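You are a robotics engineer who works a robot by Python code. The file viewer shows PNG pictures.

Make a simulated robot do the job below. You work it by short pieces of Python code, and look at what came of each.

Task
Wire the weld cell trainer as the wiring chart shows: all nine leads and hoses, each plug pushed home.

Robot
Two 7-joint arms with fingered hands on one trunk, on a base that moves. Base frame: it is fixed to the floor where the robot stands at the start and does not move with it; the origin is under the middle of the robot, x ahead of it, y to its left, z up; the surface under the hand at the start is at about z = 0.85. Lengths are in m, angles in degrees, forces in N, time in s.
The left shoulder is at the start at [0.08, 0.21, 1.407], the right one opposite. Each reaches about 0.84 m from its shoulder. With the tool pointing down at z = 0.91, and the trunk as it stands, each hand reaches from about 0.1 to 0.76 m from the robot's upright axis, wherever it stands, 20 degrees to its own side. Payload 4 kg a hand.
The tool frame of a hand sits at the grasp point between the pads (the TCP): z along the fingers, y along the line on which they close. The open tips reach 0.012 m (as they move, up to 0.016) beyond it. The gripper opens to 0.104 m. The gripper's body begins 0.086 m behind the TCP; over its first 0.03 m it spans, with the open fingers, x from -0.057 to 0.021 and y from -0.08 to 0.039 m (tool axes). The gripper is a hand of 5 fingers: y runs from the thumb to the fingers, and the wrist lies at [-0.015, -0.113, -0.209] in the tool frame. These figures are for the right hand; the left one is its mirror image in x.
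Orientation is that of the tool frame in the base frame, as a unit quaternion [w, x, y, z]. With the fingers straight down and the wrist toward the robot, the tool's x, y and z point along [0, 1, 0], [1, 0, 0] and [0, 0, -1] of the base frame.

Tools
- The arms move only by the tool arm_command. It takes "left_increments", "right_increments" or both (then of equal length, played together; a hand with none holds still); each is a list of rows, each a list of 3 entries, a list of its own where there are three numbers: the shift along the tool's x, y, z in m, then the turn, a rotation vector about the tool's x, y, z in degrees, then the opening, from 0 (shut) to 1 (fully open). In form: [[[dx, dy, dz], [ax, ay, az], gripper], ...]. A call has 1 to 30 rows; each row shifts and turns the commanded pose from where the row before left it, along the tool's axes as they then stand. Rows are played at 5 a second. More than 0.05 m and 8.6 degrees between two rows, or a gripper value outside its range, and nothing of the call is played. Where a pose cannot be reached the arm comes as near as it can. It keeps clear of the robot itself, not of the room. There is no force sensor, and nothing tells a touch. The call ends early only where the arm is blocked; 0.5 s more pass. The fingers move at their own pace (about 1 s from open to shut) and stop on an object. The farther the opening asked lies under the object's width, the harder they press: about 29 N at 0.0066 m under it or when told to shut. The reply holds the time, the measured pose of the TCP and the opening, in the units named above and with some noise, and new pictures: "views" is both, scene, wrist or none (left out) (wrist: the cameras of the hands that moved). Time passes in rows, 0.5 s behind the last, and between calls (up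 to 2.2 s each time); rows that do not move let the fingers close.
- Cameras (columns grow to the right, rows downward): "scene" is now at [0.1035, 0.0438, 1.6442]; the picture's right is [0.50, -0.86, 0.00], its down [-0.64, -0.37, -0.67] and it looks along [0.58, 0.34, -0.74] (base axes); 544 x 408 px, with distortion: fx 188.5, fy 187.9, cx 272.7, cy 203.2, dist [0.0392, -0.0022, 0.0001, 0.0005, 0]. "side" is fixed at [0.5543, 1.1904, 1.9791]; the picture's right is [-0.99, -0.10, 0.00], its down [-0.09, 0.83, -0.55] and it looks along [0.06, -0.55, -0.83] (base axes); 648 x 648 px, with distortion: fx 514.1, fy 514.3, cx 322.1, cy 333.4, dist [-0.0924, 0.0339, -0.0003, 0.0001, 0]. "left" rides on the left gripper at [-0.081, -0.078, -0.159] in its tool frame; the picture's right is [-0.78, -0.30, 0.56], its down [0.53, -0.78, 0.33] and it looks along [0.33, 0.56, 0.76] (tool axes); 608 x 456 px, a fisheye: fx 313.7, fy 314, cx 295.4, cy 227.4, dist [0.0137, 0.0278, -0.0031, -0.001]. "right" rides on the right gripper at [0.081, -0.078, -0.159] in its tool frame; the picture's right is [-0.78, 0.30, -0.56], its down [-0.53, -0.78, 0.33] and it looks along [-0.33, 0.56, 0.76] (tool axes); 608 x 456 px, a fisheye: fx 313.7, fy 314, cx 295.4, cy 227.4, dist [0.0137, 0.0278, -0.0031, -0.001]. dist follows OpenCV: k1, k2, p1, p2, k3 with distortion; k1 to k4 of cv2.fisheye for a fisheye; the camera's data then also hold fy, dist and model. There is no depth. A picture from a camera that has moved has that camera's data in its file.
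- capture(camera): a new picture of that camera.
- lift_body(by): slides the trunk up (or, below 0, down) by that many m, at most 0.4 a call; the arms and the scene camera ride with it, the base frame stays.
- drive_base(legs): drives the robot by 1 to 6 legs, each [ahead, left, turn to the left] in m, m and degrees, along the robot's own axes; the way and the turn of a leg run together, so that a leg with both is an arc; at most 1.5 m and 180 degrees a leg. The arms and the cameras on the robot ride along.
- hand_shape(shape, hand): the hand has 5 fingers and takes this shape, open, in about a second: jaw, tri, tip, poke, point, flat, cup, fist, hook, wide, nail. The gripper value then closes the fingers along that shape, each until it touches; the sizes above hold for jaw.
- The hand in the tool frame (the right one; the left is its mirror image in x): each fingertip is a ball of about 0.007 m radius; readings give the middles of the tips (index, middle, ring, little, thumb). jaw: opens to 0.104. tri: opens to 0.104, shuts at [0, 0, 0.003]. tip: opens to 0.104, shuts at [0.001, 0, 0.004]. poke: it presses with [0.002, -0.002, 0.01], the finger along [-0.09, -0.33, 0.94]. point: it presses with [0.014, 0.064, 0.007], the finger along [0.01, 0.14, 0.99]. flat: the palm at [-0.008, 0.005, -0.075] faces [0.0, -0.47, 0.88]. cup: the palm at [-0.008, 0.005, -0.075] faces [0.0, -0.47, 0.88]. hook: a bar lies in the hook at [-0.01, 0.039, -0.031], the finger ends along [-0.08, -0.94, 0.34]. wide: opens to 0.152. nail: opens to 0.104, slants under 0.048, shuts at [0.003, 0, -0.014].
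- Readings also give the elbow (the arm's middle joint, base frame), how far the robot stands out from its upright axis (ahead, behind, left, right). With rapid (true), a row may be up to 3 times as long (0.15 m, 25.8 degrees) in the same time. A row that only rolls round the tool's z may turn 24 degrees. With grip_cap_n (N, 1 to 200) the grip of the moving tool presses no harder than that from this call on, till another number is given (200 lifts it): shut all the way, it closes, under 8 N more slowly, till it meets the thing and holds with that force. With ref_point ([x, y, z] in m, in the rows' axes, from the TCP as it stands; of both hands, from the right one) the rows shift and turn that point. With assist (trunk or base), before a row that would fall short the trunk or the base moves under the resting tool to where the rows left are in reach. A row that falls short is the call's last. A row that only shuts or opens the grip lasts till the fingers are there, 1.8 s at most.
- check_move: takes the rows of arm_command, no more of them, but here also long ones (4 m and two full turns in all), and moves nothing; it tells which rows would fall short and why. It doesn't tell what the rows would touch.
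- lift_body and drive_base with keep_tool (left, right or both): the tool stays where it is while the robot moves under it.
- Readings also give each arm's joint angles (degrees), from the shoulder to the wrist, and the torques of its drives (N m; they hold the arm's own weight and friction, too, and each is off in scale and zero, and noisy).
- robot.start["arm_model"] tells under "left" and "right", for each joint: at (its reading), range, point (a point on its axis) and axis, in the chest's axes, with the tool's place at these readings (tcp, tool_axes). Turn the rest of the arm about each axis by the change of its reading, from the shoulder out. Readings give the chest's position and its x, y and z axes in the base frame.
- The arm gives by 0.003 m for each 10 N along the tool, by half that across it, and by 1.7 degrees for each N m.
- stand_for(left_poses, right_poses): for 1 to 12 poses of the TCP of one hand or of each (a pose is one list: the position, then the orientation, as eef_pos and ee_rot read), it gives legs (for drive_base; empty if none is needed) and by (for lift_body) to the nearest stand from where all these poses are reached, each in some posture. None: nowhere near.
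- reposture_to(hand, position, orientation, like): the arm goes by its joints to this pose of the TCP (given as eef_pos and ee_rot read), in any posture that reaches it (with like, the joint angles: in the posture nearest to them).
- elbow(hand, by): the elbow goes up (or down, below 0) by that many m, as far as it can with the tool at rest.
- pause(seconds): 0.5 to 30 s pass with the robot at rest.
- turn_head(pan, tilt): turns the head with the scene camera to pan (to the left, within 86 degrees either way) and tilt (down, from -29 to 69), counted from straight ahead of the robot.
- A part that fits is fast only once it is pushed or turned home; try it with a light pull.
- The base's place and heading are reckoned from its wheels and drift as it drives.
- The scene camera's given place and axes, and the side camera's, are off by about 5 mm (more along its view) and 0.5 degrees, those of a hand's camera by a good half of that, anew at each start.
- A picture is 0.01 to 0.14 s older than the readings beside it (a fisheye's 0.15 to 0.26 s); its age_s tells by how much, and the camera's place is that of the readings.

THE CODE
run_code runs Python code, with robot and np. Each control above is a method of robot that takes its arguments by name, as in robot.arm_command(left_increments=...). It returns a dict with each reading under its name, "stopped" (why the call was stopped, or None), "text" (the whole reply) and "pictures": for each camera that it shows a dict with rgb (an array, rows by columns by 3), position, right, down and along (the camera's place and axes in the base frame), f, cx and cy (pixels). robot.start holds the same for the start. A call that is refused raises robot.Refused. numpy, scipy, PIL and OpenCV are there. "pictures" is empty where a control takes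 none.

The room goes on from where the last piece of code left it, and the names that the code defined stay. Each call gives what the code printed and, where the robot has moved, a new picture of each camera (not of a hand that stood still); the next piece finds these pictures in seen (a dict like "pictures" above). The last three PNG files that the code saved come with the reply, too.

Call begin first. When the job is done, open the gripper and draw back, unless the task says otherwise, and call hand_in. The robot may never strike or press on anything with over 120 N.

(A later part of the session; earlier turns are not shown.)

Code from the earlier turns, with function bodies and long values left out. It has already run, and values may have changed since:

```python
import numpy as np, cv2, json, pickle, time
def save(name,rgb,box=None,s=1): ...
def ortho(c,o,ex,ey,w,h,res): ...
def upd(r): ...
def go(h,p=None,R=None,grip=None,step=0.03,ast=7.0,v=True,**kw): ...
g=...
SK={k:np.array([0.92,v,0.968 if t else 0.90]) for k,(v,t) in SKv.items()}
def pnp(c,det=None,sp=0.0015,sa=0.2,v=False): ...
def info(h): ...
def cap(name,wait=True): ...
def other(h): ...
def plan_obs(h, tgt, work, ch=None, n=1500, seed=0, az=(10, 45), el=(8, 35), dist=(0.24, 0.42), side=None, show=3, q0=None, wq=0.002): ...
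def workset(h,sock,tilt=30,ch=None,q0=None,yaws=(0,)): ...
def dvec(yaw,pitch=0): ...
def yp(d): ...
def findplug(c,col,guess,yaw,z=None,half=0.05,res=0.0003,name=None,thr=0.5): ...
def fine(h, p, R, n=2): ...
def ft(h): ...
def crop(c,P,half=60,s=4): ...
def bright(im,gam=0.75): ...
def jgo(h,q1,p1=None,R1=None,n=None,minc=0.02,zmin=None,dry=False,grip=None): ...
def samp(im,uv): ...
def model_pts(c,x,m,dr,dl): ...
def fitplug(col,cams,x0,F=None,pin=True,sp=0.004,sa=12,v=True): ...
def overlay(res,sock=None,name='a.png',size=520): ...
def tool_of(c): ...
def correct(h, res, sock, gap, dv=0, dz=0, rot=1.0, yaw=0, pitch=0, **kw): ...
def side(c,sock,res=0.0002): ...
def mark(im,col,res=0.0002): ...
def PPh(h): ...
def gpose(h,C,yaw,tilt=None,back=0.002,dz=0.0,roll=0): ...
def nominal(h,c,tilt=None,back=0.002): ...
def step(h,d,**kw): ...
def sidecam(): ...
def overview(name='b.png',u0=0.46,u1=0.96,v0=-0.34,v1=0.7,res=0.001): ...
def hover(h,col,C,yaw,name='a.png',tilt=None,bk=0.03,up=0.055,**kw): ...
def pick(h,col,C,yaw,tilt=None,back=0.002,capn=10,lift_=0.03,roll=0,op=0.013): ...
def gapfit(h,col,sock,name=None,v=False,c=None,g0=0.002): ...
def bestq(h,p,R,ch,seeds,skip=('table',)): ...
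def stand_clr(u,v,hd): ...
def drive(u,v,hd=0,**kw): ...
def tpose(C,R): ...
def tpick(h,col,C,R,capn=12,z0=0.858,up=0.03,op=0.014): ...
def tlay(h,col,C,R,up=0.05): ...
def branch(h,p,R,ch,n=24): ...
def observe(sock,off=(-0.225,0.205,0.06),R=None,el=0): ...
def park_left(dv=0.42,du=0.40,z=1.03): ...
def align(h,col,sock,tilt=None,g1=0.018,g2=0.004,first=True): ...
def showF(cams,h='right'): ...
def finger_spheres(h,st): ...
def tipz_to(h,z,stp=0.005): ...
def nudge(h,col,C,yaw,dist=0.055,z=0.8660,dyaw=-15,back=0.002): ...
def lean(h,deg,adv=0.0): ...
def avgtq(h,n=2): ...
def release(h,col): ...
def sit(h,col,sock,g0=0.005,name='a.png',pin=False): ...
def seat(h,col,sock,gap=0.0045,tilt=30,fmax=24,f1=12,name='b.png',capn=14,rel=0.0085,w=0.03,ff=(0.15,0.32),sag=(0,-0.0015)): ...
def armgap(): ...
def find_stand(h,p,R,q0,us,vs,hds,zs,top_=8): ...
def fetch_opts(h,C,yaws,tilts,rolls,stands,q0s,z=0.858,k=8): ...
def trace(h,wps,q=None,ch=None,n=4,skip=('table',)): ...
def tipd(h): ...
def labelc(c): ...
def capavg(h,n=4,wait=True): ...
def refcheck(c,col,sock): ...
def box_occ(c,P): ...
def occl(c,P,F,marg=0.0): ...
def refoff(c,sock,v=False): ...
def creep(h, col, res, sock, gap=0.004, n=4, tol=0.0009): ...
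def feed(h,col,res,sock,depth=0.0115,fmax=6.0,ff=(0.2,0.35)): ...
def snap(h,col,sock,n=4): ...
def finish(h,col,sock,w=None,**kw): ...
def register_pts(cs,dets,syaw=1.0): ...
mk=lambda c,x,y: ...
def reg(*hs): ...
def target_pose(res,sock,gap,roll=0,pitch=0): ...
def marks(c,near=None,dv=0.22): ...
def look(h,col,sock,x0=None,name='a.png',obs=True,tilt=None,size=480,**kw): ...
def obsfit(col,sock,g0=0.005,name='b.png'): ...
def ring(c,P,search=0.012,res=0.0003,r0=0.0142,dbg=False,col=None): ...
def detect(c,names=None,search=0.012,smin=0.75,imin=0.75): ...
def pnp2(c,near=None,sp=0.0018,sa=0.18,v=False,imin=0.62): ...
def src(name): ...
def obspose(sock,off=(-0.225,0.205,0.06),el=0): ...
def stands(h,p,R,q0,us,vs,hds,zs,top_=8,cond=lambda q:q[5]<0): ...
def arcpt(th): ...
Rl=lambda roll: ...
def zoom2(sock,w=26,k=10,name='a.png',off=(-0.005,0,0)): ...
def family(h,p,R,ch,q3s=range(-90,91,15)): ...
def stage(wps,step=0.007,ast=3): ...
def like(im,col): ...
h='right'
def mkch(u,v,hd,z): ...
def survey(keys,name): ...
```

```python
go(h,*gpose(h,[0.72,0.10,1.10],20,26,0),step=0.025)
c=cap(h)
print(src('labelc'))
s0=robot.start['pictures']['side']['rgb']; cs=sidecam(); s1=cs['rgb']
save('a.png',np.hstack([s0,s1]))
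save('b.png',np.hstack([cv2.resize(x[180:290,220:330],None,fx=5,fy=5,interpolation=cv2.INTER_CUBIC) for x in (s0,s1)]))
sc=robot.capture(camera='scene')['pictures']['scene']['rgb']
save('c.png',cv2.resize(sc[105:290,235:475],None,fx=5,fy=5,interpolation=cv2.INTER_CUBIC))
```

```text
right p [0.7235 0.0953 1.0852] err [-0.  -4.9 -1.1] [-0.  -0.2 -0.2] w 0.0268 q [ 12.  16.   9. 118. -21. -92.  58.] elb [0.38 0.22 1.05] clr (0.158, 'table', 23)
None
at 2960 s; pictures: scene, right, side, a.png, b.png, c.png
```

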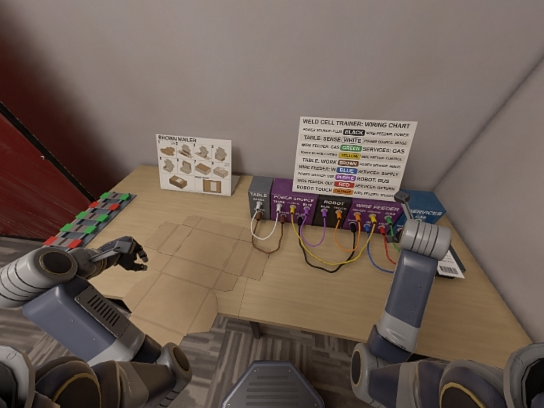

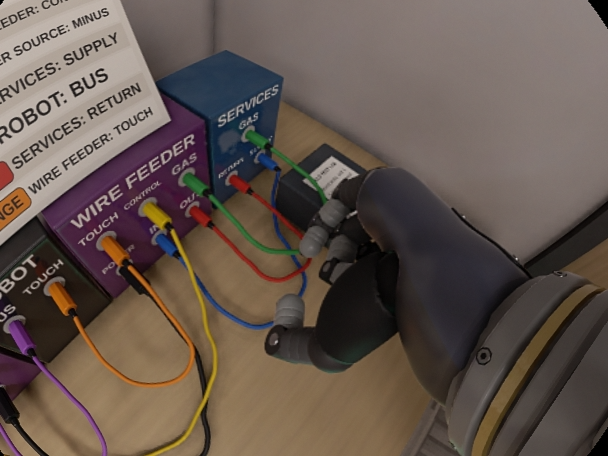

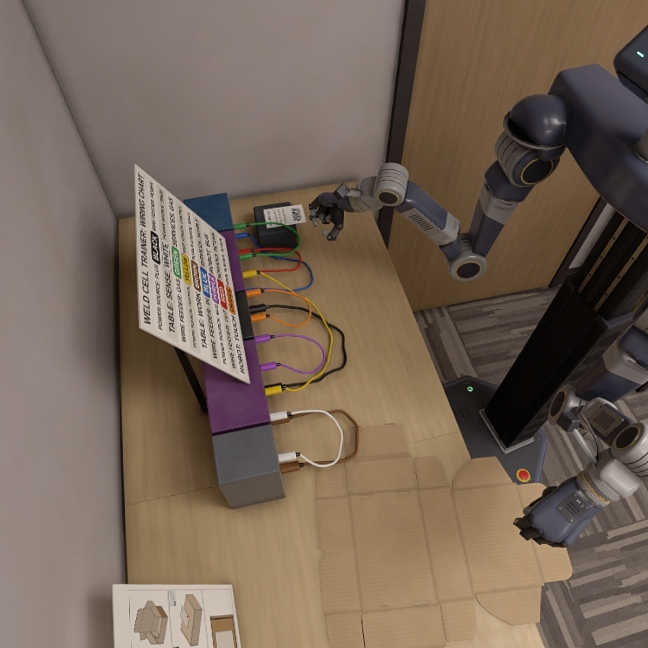

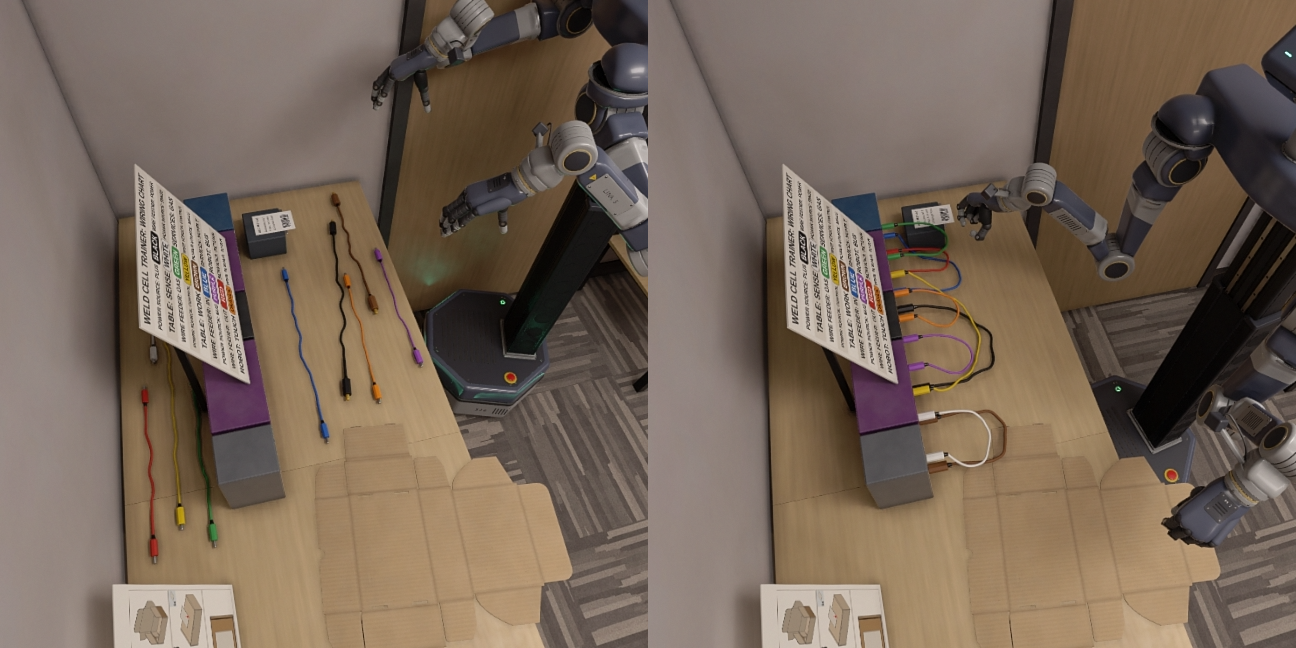

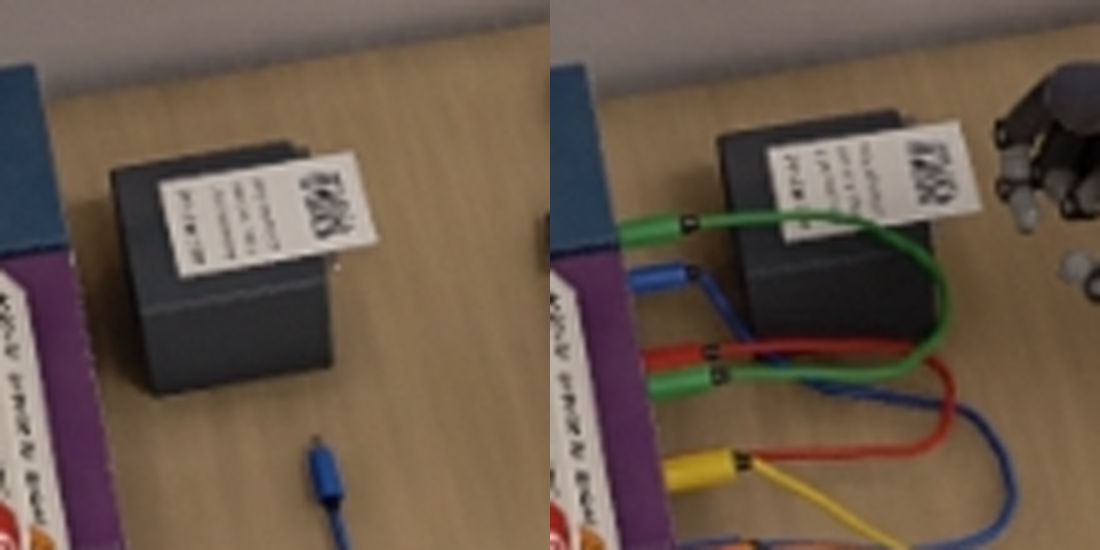

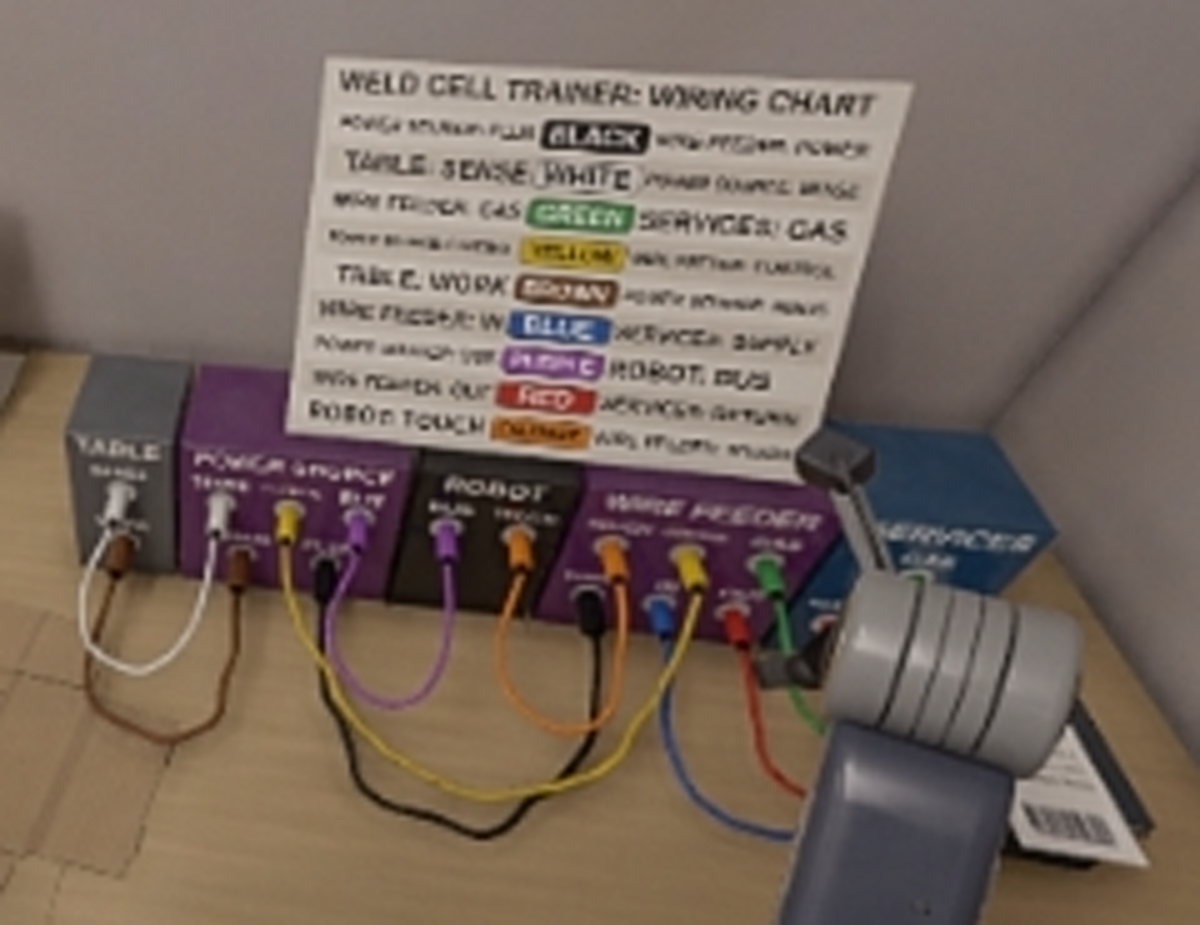

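```python
import copy
def lab(img):
    c0=dict(cs); c0['rgb']=img
    im=ortho(c0,[0.90,-0.05,0.93],[0,-1,0],[-1,0,0],0.22,0.24,0.0005)
    return im
a,b=lab(s0),lab(s1); save('a.png',np.hstack([a,b]))
ga,gb=[cv2.cvtColor(np.ascontiguousarray(x),cv2.COLOR_RGB2GRAY).astype(np.float32) for x in (a,b)]
def ext(gr):
    m=(gr>150).astype(np.uint8); m=cv2.morphologyEx(m,cv2.MORPH_CLOSE,np.ones((21,21),np.uint8))
    n,l,s,ce=cv2.connectedComponentsWithStats(m); i=1+np.argmax(s[1:,4]); ys,xs=np.nonzero(l==i); return cv2.minAreaRect(np.stack([xs,ys],-1).astype(np.float32))
ra,rb=ext(ga),ext(gb); print(ra,rb,'shift mm',(np.array(rb[0])-ra[0])*0.5,np.linalg.norm(np.array(rb[0])-ra[0])*0.5)
go('right',g.cmd['right'][0]+[-0.04,0,0.03],grip=1.0,grip_cap_n=200)
go('left',g.cmd['left'][0]+[0,0,0.04],grip=1.0)
drive(0.07,0.40,9)
upd(robot.pause(seconds=4))
info('right'); info('left')
```

```text
((134.0, 191.5), (225.0, 150.0), 90.0) ((172.17550659179688, 263.7411804199219), (146.01132202148438, 222.76016235351562), 1.5565674304962158) shift mm [19.0878 36.1206] 40.85387818801304
right p [0.683  0.096  1.1129] err [-0.5 -4.2 -3.4] [-0.1 -0.2 -0.3] w 0.0917 q [  13.   15.   10.  127.  -20. -100.   54.] elb [0.38 0.21 1.05] clr (0.159, 'table', 23)
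left p [0.5253 0.8266 1.1233] err [-1.5 -1.7  1.6] [ 0.3 -0.3  0.1] w 0.0931 q [  46.   23.   -3.  127.   25. -115.   -2.] elb [0.32 0.71 1.06] clr (0.141, 'card', 23)
base [0.0685 0.4013 9.4652] (0.053, 'bench') []
right p [0.5424 0.0844 1.1144] err [0.6 0.2 0. ] [0. 0. 0.] w 0.0992 q [  13.   15.   10.  127.  -20. -100.   54.] elb [0.24 0.2  1.05] clr (0.249, 'table', 23)
left p [0.3822 0.8146 1.1222] err [-0.  -0.8 -0.2] [ 0.1  0.1 -0. ] w 0.0932 q [  46.   23.   -3.  127.   24. -115.   -2.] elb [0.17 0.7  1.06] clr (0.2, 'card', 23)
at 2969 s; pictures: scene, right, left, side, a.png
```

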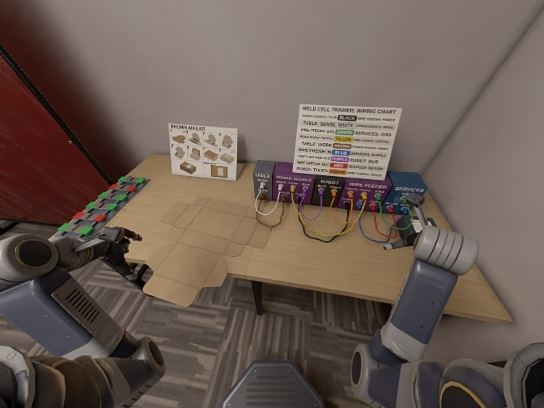

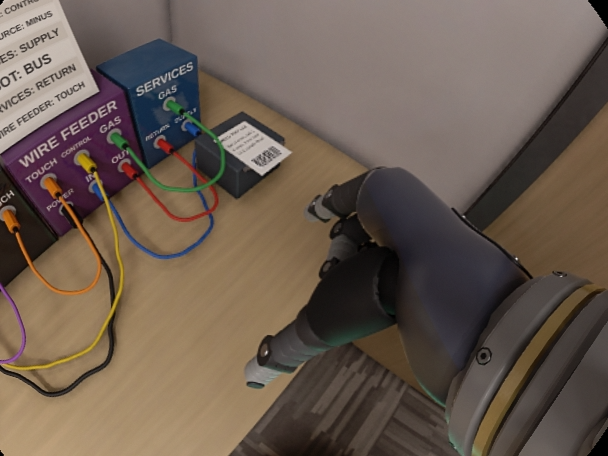

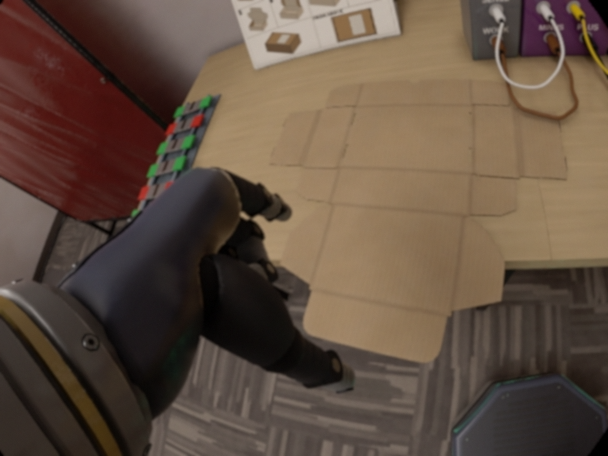

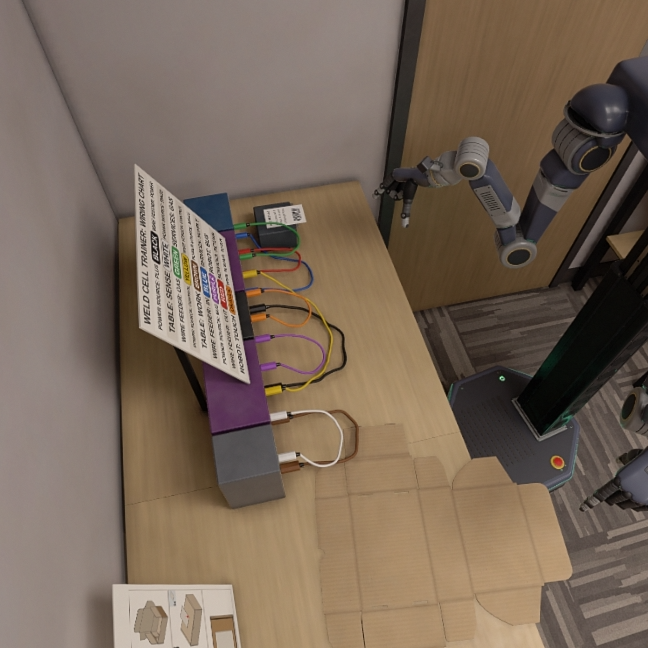

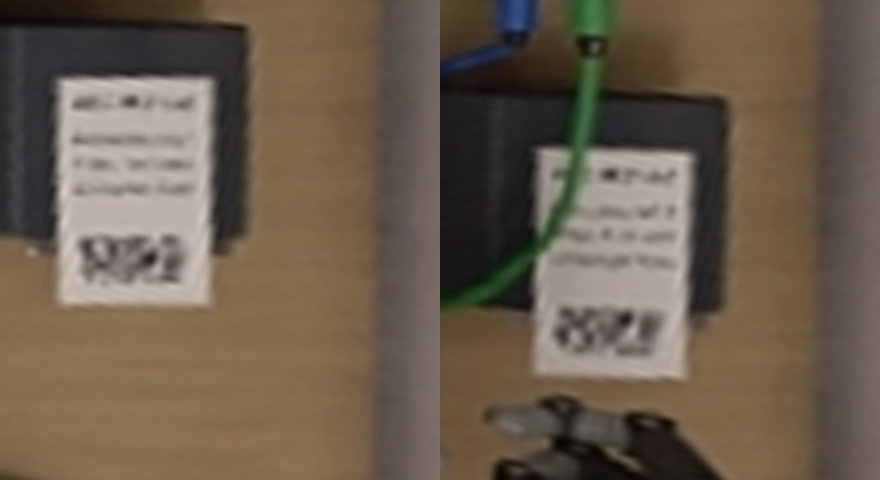

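Request:
hand_in()

```text
Handed in.
```

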